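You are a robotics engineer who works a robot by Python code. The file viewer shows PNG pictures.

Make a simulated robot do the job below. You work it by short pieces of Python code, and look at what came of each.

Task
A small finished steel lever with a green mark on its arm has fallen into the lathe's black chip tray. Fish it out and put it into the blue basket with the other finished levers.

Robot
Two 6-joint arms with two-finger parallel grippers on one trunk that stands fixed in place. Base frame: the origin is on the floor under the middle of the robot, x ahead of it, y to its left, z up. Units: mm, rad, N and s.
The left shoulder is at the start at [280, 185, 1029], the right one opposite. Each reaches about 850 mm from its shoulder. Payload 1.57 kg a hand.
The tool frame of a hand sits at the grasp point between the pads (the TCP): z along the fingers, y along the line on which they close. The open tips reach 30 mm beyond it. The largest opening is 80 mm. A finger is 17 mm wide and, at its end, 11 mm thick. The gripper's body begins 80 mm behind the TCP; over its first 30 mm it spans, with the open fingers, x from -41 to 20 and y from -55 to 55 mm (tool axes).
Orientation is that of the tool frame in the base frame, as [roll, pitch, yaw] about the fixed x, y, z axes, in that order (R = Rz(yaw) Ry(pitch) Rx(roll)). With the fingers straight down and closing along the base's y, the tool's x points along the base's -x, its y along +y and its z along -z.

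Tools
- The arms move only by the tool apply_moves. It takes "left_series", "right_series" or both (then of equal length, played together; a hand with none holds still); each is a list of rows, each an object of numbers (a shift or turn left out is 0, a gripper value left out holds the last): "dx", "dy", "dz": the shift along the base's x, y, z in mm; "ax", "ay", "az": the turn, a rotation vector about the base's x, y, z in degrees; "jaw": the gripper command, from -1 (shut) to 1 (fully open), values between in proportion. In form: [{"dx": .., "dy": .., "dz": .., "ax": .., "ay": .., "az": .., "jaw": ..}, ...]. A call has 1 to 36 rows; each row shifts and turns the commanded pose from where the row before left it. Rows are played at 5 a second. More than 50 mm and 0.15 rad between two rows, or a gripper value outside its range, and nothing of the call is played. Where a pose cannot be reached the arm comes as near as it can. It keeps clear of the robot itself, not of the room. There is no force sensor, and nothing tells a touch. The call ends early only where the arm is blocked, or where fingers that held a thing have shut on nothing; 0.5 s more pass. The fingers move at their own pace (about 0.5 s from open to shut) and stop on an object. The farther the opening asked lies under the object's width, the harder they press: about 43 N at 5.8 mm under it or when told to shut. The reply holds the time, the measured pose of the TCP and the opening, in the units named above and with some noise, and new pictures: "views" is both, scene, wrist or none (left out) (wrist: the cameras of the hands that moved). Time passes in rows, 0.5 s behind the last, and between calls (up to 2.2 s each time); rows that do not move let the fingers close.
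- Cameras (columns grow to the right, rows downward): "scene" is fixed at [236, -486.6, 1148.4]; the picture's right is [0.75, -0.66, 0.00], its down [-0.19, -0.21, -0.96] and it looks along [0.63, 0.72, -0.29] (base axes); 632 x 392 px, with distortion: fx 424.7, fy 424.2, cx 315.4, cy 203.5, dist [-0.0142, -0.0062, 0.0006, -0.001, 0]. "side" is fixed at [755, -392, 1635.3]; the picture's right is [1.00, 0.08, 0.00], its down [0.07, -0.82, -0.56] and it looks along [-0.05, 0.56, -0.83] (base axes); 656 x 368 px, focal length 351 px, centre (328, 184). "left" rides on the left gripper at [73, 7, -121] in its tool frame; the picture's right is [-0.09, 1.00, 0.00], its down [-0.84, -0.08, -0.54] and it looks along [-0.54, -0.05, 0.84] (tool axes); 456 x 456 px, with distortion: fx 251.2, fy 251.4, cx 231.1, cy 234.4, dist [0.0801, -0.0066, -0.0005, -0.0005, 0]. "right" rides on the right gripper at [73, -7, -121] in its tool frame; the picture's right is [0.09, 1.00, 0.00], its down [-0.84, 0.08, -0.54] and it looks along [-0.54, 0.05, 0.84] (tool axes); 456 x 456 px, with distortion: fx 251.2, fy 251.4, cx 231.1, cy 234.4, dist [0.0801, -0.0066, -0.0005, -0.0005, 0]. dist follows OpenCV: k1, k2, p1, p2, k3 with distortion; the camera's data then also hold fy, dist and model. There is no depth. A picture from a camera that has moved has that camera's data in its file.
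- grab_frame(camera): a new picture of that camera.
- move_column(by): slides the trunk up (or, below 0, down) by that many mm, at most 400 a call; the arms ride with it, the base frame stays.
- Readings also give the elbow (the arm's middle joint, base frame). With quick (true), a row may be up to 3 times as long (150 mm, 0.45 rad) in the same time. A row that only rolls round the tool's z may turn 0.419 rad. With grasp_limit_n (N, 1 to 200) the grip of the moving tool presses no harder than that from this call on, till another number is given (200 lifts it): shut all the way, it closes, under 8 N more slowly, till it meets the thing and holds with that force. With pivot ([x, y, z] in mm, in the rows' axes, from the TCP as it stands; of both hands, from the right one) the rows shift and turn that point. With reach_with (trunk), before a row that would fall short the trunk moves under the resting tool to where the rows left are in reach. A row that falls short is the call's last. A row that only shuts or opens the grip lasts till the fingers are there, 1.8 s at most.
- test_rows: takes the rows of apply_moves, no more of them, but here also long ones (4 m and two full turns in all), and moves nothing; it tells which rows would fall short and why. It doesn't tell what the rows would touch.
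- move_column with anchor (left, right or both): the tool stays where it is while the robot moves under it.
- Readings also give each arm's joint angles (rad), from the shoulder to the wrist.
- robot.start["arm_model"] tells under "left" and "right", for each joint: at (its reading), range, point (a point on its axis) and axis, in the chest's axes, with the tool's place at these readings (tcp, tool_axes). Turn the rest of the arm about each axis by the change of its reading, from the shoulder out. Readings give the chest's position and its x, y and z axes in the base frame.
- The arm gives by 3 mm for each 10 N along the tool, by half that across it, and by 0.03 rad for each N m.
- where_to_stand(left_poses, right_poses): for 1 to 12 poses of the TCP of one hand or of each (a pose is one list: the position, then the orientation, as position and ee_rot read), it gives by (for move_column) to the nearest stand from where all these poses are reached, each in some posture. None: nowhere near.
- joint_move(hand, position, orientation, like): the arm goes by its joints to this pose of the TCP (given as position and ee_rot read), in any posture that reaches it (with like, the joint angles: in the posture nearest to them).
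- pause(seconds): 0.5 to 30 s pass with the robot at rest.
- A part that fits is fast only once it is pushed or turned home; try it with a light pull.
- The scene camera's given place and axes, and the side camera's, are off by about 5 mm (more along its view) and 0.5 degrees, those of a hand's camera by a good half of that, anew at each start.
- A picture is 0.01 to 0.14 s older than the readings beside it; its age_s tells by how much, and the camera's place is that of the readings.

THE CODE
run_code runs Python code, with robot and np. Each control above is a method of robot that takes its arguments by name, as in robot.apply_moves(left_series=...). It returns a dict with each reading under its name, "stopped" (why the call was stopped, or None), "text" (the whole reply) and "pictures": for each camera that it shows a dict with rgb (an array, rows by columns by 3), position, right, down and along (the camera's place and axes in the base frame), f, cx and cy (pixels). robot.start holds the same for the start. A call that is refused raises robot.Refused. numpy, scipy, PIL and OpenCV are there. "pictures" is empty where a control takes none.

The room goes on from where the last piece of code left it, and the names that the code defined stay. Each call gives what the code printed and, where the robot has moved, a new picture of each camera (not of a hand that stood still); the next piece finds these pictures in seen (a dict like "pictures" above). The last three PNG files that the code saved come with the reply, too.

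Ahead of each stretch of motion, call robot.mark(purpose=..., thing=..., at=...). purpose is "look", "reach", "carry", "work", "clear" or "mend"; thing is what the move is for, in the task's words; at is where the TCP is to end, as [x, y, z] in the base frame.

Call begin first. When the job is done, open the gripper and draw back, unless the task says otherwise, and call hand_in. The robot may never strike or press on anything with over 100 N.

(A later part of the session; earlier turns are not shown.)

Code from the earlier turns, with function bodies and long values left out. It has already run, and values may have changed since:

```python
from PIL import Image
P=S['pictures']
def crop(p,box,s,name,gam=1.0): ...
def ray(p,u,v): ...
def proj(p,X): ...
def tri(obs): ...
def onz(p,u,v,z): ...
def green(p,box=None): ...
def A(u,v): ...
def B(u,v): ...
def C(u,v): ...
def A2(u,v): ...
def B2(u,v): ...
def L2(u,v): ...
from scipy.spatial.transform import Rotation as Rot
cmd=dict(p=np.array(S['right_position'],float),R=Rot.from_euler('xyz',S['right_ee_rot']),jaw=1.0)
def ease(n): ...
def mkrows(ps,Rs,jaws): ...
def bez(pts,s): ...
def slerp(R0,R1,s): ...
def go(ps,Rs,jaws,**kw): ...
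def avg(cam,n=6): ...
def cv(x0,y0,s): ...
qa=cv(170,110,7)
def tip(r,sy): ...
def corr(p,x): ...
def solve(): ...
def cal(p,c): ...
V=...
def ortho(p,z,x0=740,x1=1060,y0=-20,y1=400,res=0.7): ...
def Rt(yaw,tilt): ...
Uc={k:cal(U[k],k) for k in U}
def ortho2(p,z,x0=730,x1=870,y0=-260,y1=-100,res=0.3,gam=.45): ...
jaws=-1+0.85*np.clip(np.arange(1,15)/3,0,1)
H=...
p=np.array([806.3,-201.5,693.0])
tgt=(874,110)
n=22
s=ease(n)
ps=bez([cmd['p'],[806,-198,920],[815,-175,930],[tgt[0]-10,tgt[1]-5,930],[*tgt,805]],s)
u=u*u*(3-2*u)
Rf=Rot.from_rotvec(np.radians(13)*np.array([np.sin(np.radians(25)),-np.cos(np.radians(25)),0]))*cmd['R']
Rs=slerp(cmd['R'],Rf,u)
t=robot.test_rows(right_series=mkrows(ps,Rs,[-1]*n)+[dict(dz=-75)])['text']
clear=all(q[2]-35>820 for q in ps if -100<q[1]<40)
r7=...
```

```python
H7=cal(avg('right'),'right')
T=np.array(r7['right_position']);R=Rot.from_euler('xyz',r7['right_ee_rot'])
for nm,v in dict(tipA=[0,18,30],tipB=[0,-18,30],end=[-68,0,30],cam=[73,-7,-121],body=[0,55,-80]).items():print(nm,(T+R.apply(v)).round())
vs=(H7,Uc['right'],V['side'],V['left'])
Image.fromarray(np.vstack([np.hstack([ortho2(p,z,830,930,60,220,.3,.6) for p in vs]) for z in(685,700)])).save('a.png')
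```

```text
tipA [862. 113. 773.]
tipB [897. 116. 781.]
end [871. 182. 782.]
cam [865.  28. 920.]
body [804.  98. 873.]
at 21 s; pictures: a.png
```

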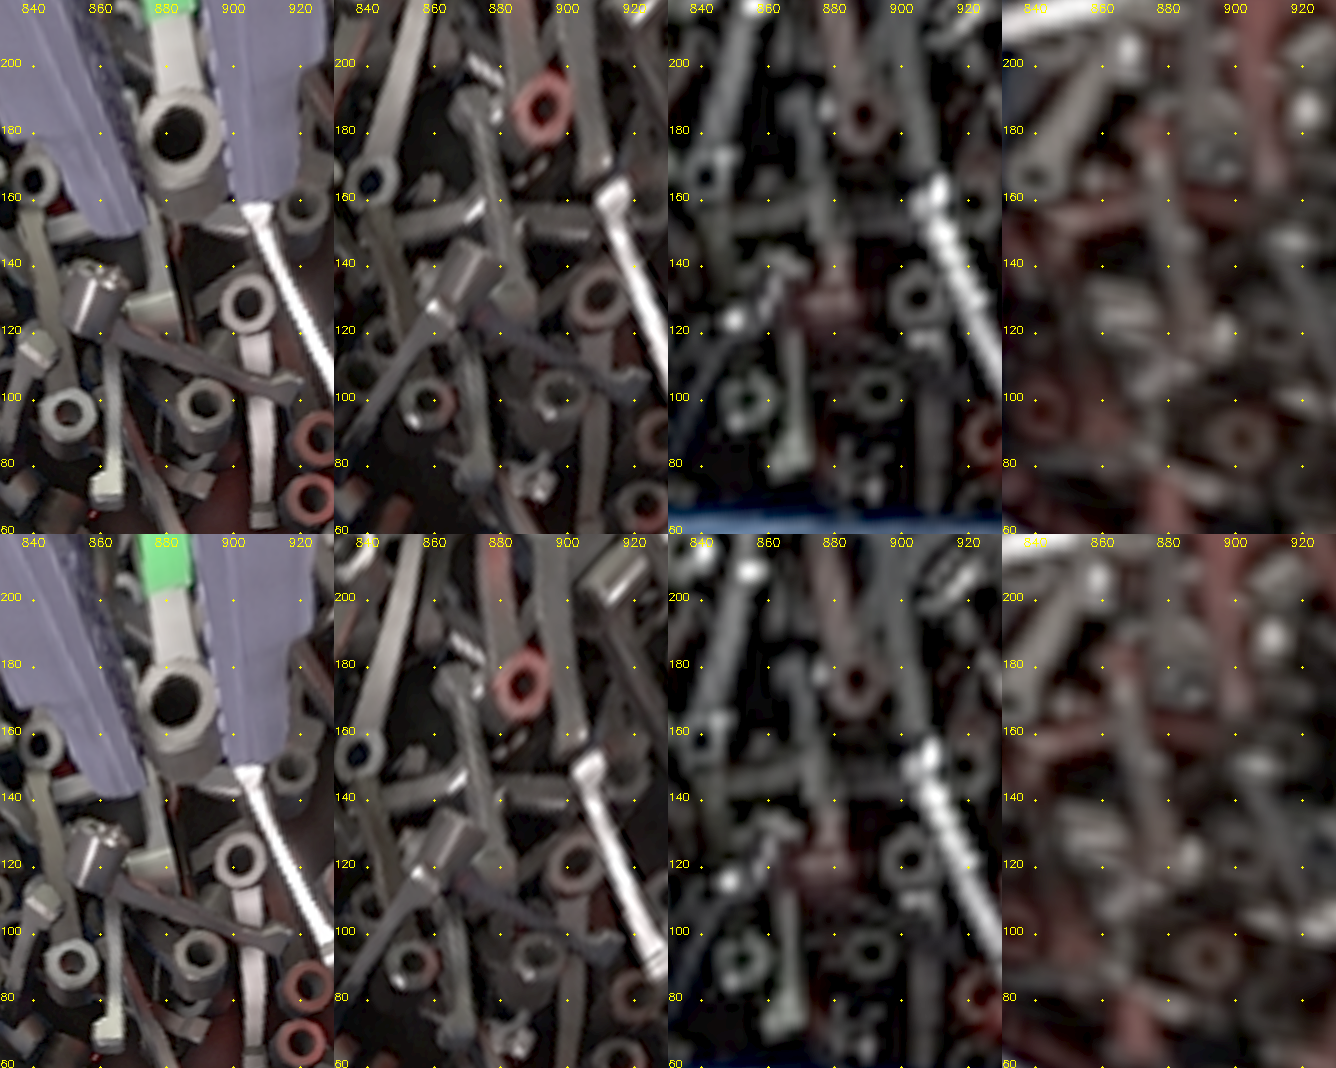

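```python
p=np.array([882,108,742.])
s=ease(7)
ps=list(bez([cmd['p'],p],s))
t=robot.test_rows(right_series=mkrows(ps,[cmd['R']]*7,[-1]*7))['text'];print(t)
if 'every row' in t:
    robot.mark(purpose='carry',thing='steel lever with the green mark, onto the levers in the blue basket',at=p.tolist())
    r8=go(ps+[p,p],[cmd['R']]*9,[-1]*8+[-0.3],views='both')
```

```text
every row is in reach
time_s: 23.4
left_position: [546.9, 268.1, 1200.3]
left_ee_rot: [-3.14, 0.0, -3.142]
left_gripper_width: 80.0
left_joint angles: [0.297, -0.127, 0.0, 1.595, 0.0, 1.674, -0.298]
left_elbow: [274.0, 184.1, 1362.9]
right_position: [881.6, 106.4, 742.4]
right_ee_rot: [-2.931, 0.073, -1.447]
right_gripper_width: 27.6
right_joint angles: [-0.452, 1.504, 0.0, 0.37, 0.0, 1.045, -1.234]
right_elbow: [577.9, -41.5, 1016.2]
right joints allow a turn about the tool's z of: [4.189, -1.745]
trunk travel left (down, up): [-624.0, 366.0]
chest position: [279.4, 0.1, 1028.9]
chest axes: [[1.0, 0.0, -0.0001], [0.0, 1.0, 0.0], [0.0001, 0.0, 1.0]]
at 23 s; pictures: scene, right, side
```

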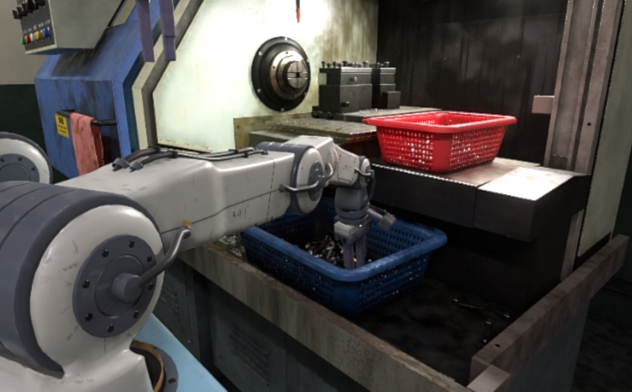

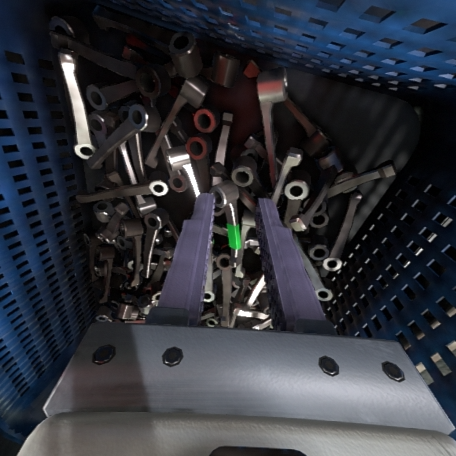

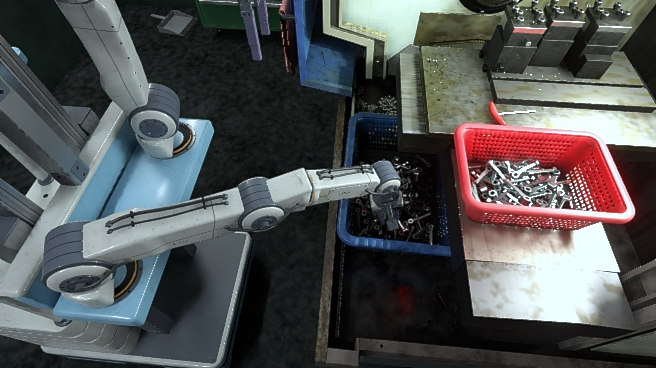

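```python
n=14;s=ease(n);end=[680,0,970]
ps=bez([cmd['p'],[865,100,880],[830,80,955],end],s)
u=np.clip((s-.3)/.7,0,1);u=u*u*(3-2*u)
Rs=slerp(cmd['R'],Rt(96.6,0),u)
jaws=-0.3+1.3*np.clip((s-.15)/.5,0,1)
t=robot.test_rows(right_series=mkrows(ps,Rs,jaws))['text'];print(t,ps.round().tolist())
if 'every row' in t:
    robot.mark(purpose='clear',thing='blue basket with the finished levers',at=end)
    r9=go(ps,Rs,jaws,views='both')
    F={k:avg(k) for k in('side','left','scene')}
    crop(P['side'],(320,100,480,360),4,'t1.png',.6);crop(F['side'],(320,100,480,360),4,'t2.png',.6)
    Image.fromarray(np.hstack([np.array(Image.open(f't{i}.png')) for i in(1,2)])).save('a.png')
    crop(F['left'],(130,180,330,320),5,'b.png',.6)
```

```text
every row is in reach [[881.0, 108.0, 746.0], [880.0, 107.0, 760.0], [876.0, 105.0, 781.0], [871.0, 102.0, 809.0], [862.0, 98.0, 842.0], [848.0, 90.0, 876.0], [826.0, 78.0, 908.0], [798.0, 63.0, 933.0], [768.0, 47.0, 949.0], [739.0, 32.0, 959.0], [715.0, 18.0, 965.0], [696.0, 8.0, 968.0], [684.0, 2.0, 970.0], [680.0, 0.0, 970.0]]
time_s: 26.8
left_position: [547.0, 268.1, 1200.3]
left_ee_rot: [-3.14, 0.0, -3.142]
left_gripper_width: 80.0
left_joint angles: [0.297, -0.127, 0.0, 1.595, 0.0, 1.674, -0.298]
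left_elbow: [274.0, 184.1, 1362.9]
right_position: [679.7, -0.0, 971.2]
right_ee_rot: [-3.14, 0.005, -1.458]
right_gripper_width: 79.8
right_joint angles: [-0.433, 0.433, 0.0, 1.667, 0.007, 1.038, -1.255]
right_elbow: [433.6, -117.6, 1313.7]
right joints allow a turn about the tool's z of: [4.189, -1.745]
trunk travel left (down, up): [-624.0, 366.0]
chest position: [279.4, 0.1, 1028.9]
chest axes: [[1.0, 0.0, -0.0001], [0.0, 1.0, 0.0], [0.0001, 0.0, 1.0]]
at 27 s; pictures: scene, right, side, t2.png, a.png, b.png
```

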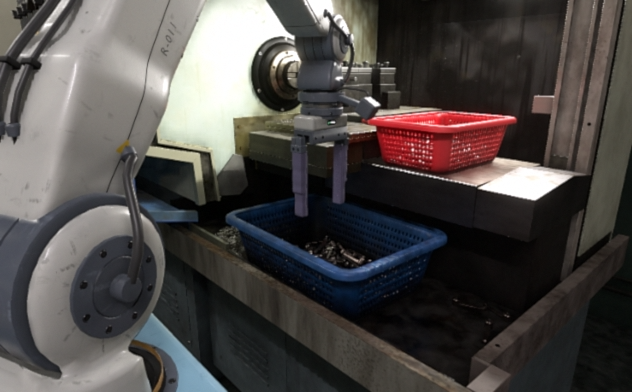

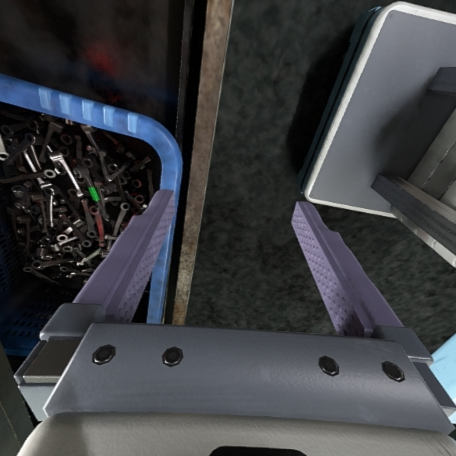

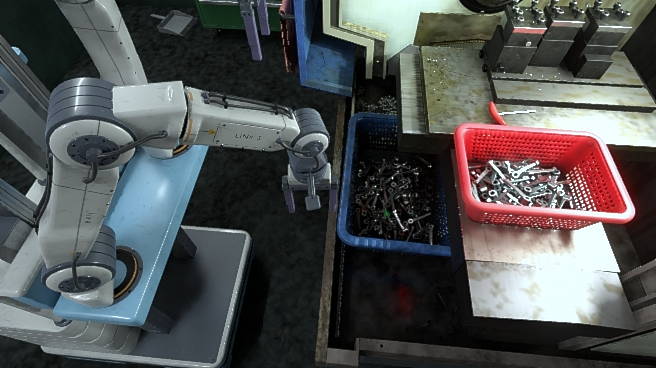

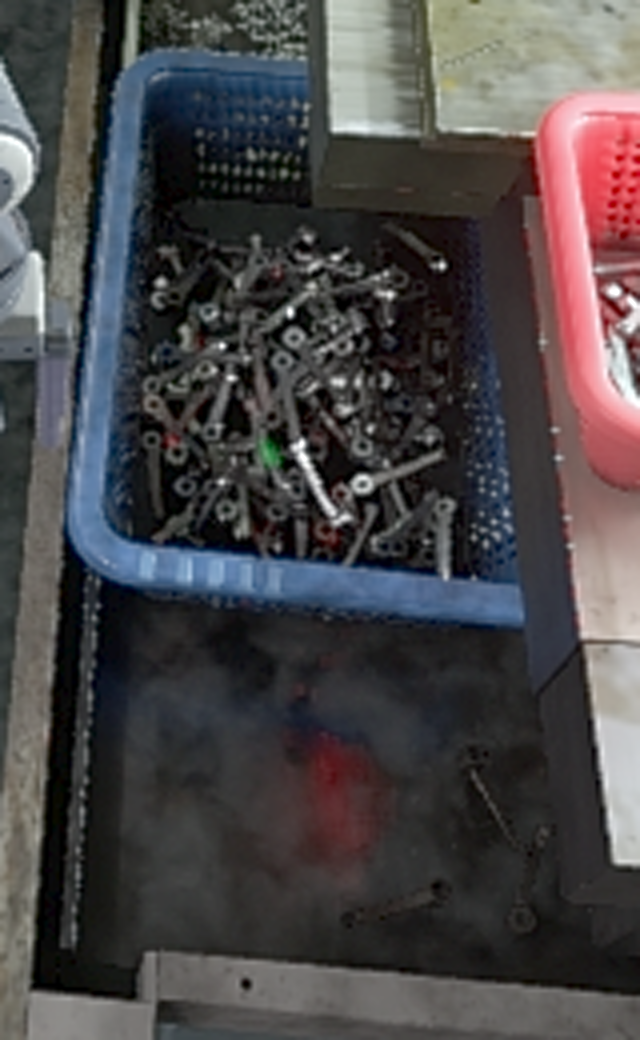

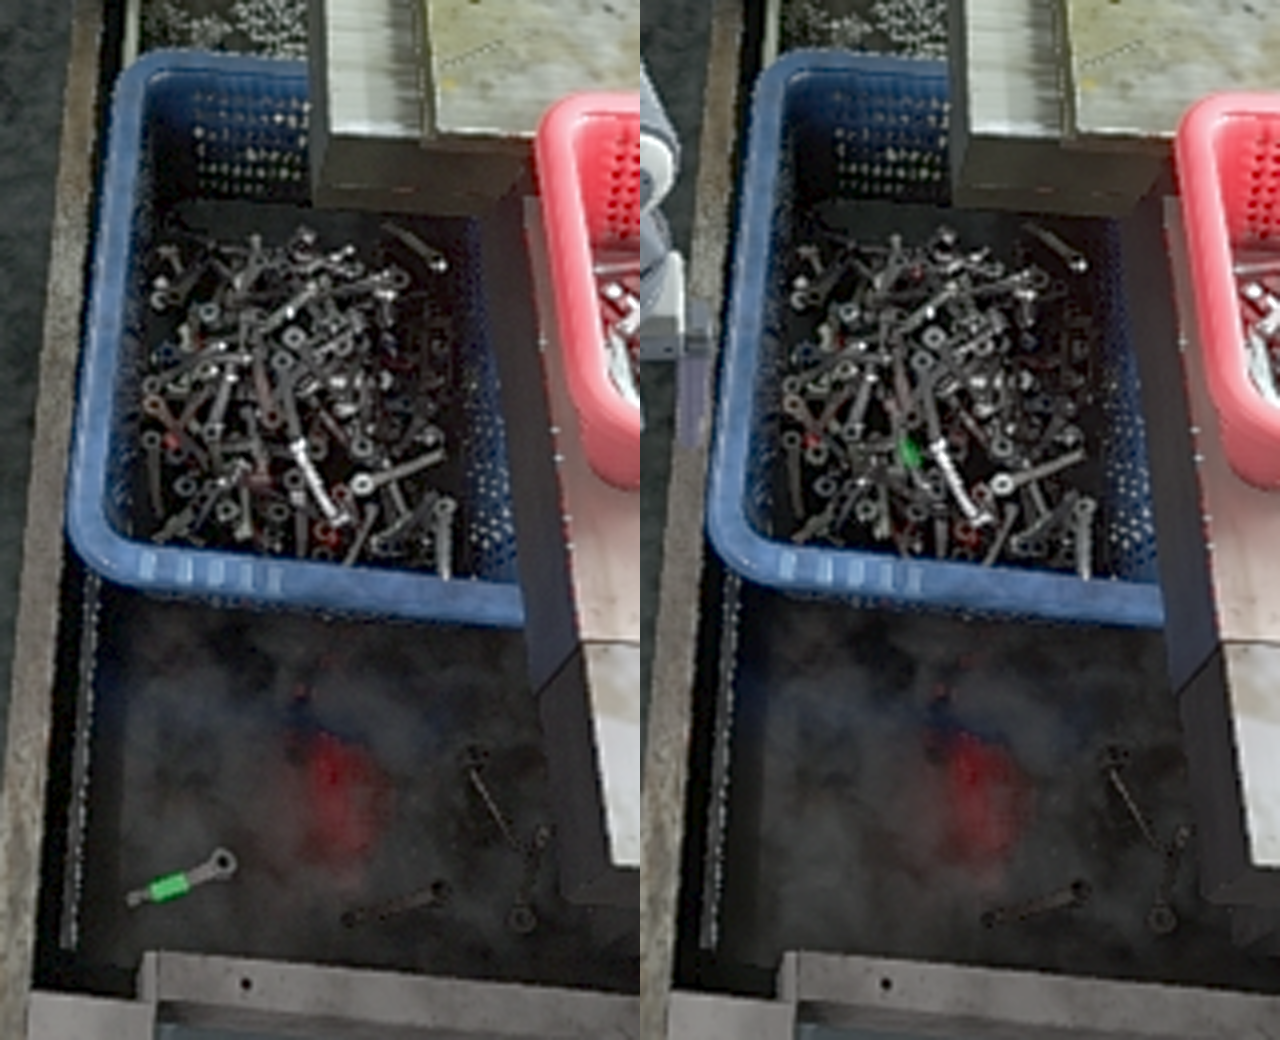

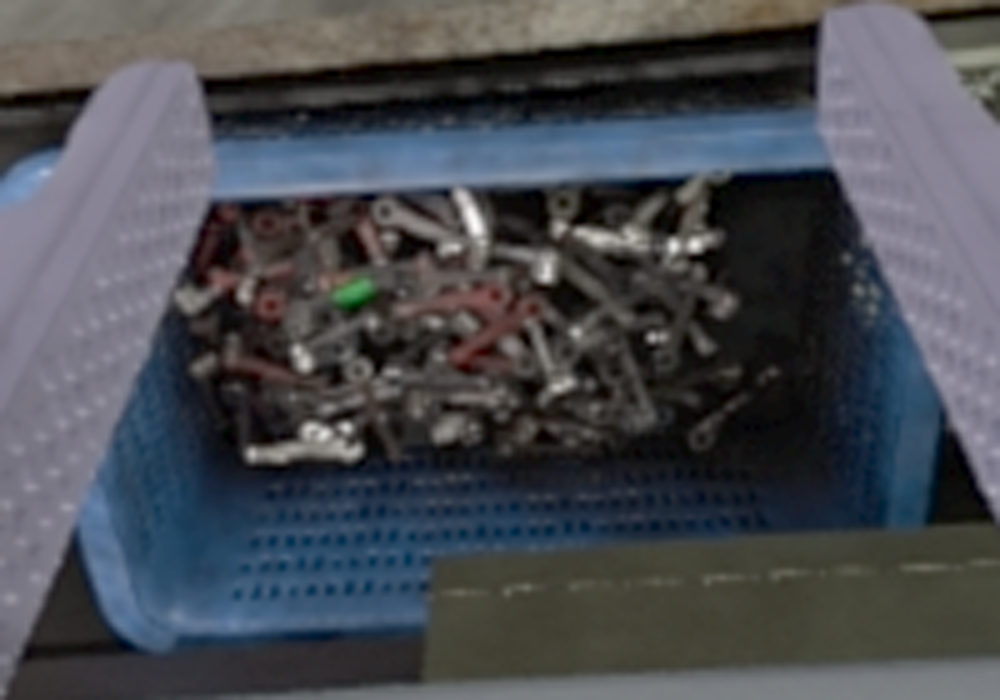

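Request:
hand_in()

```text
Handed in.
```

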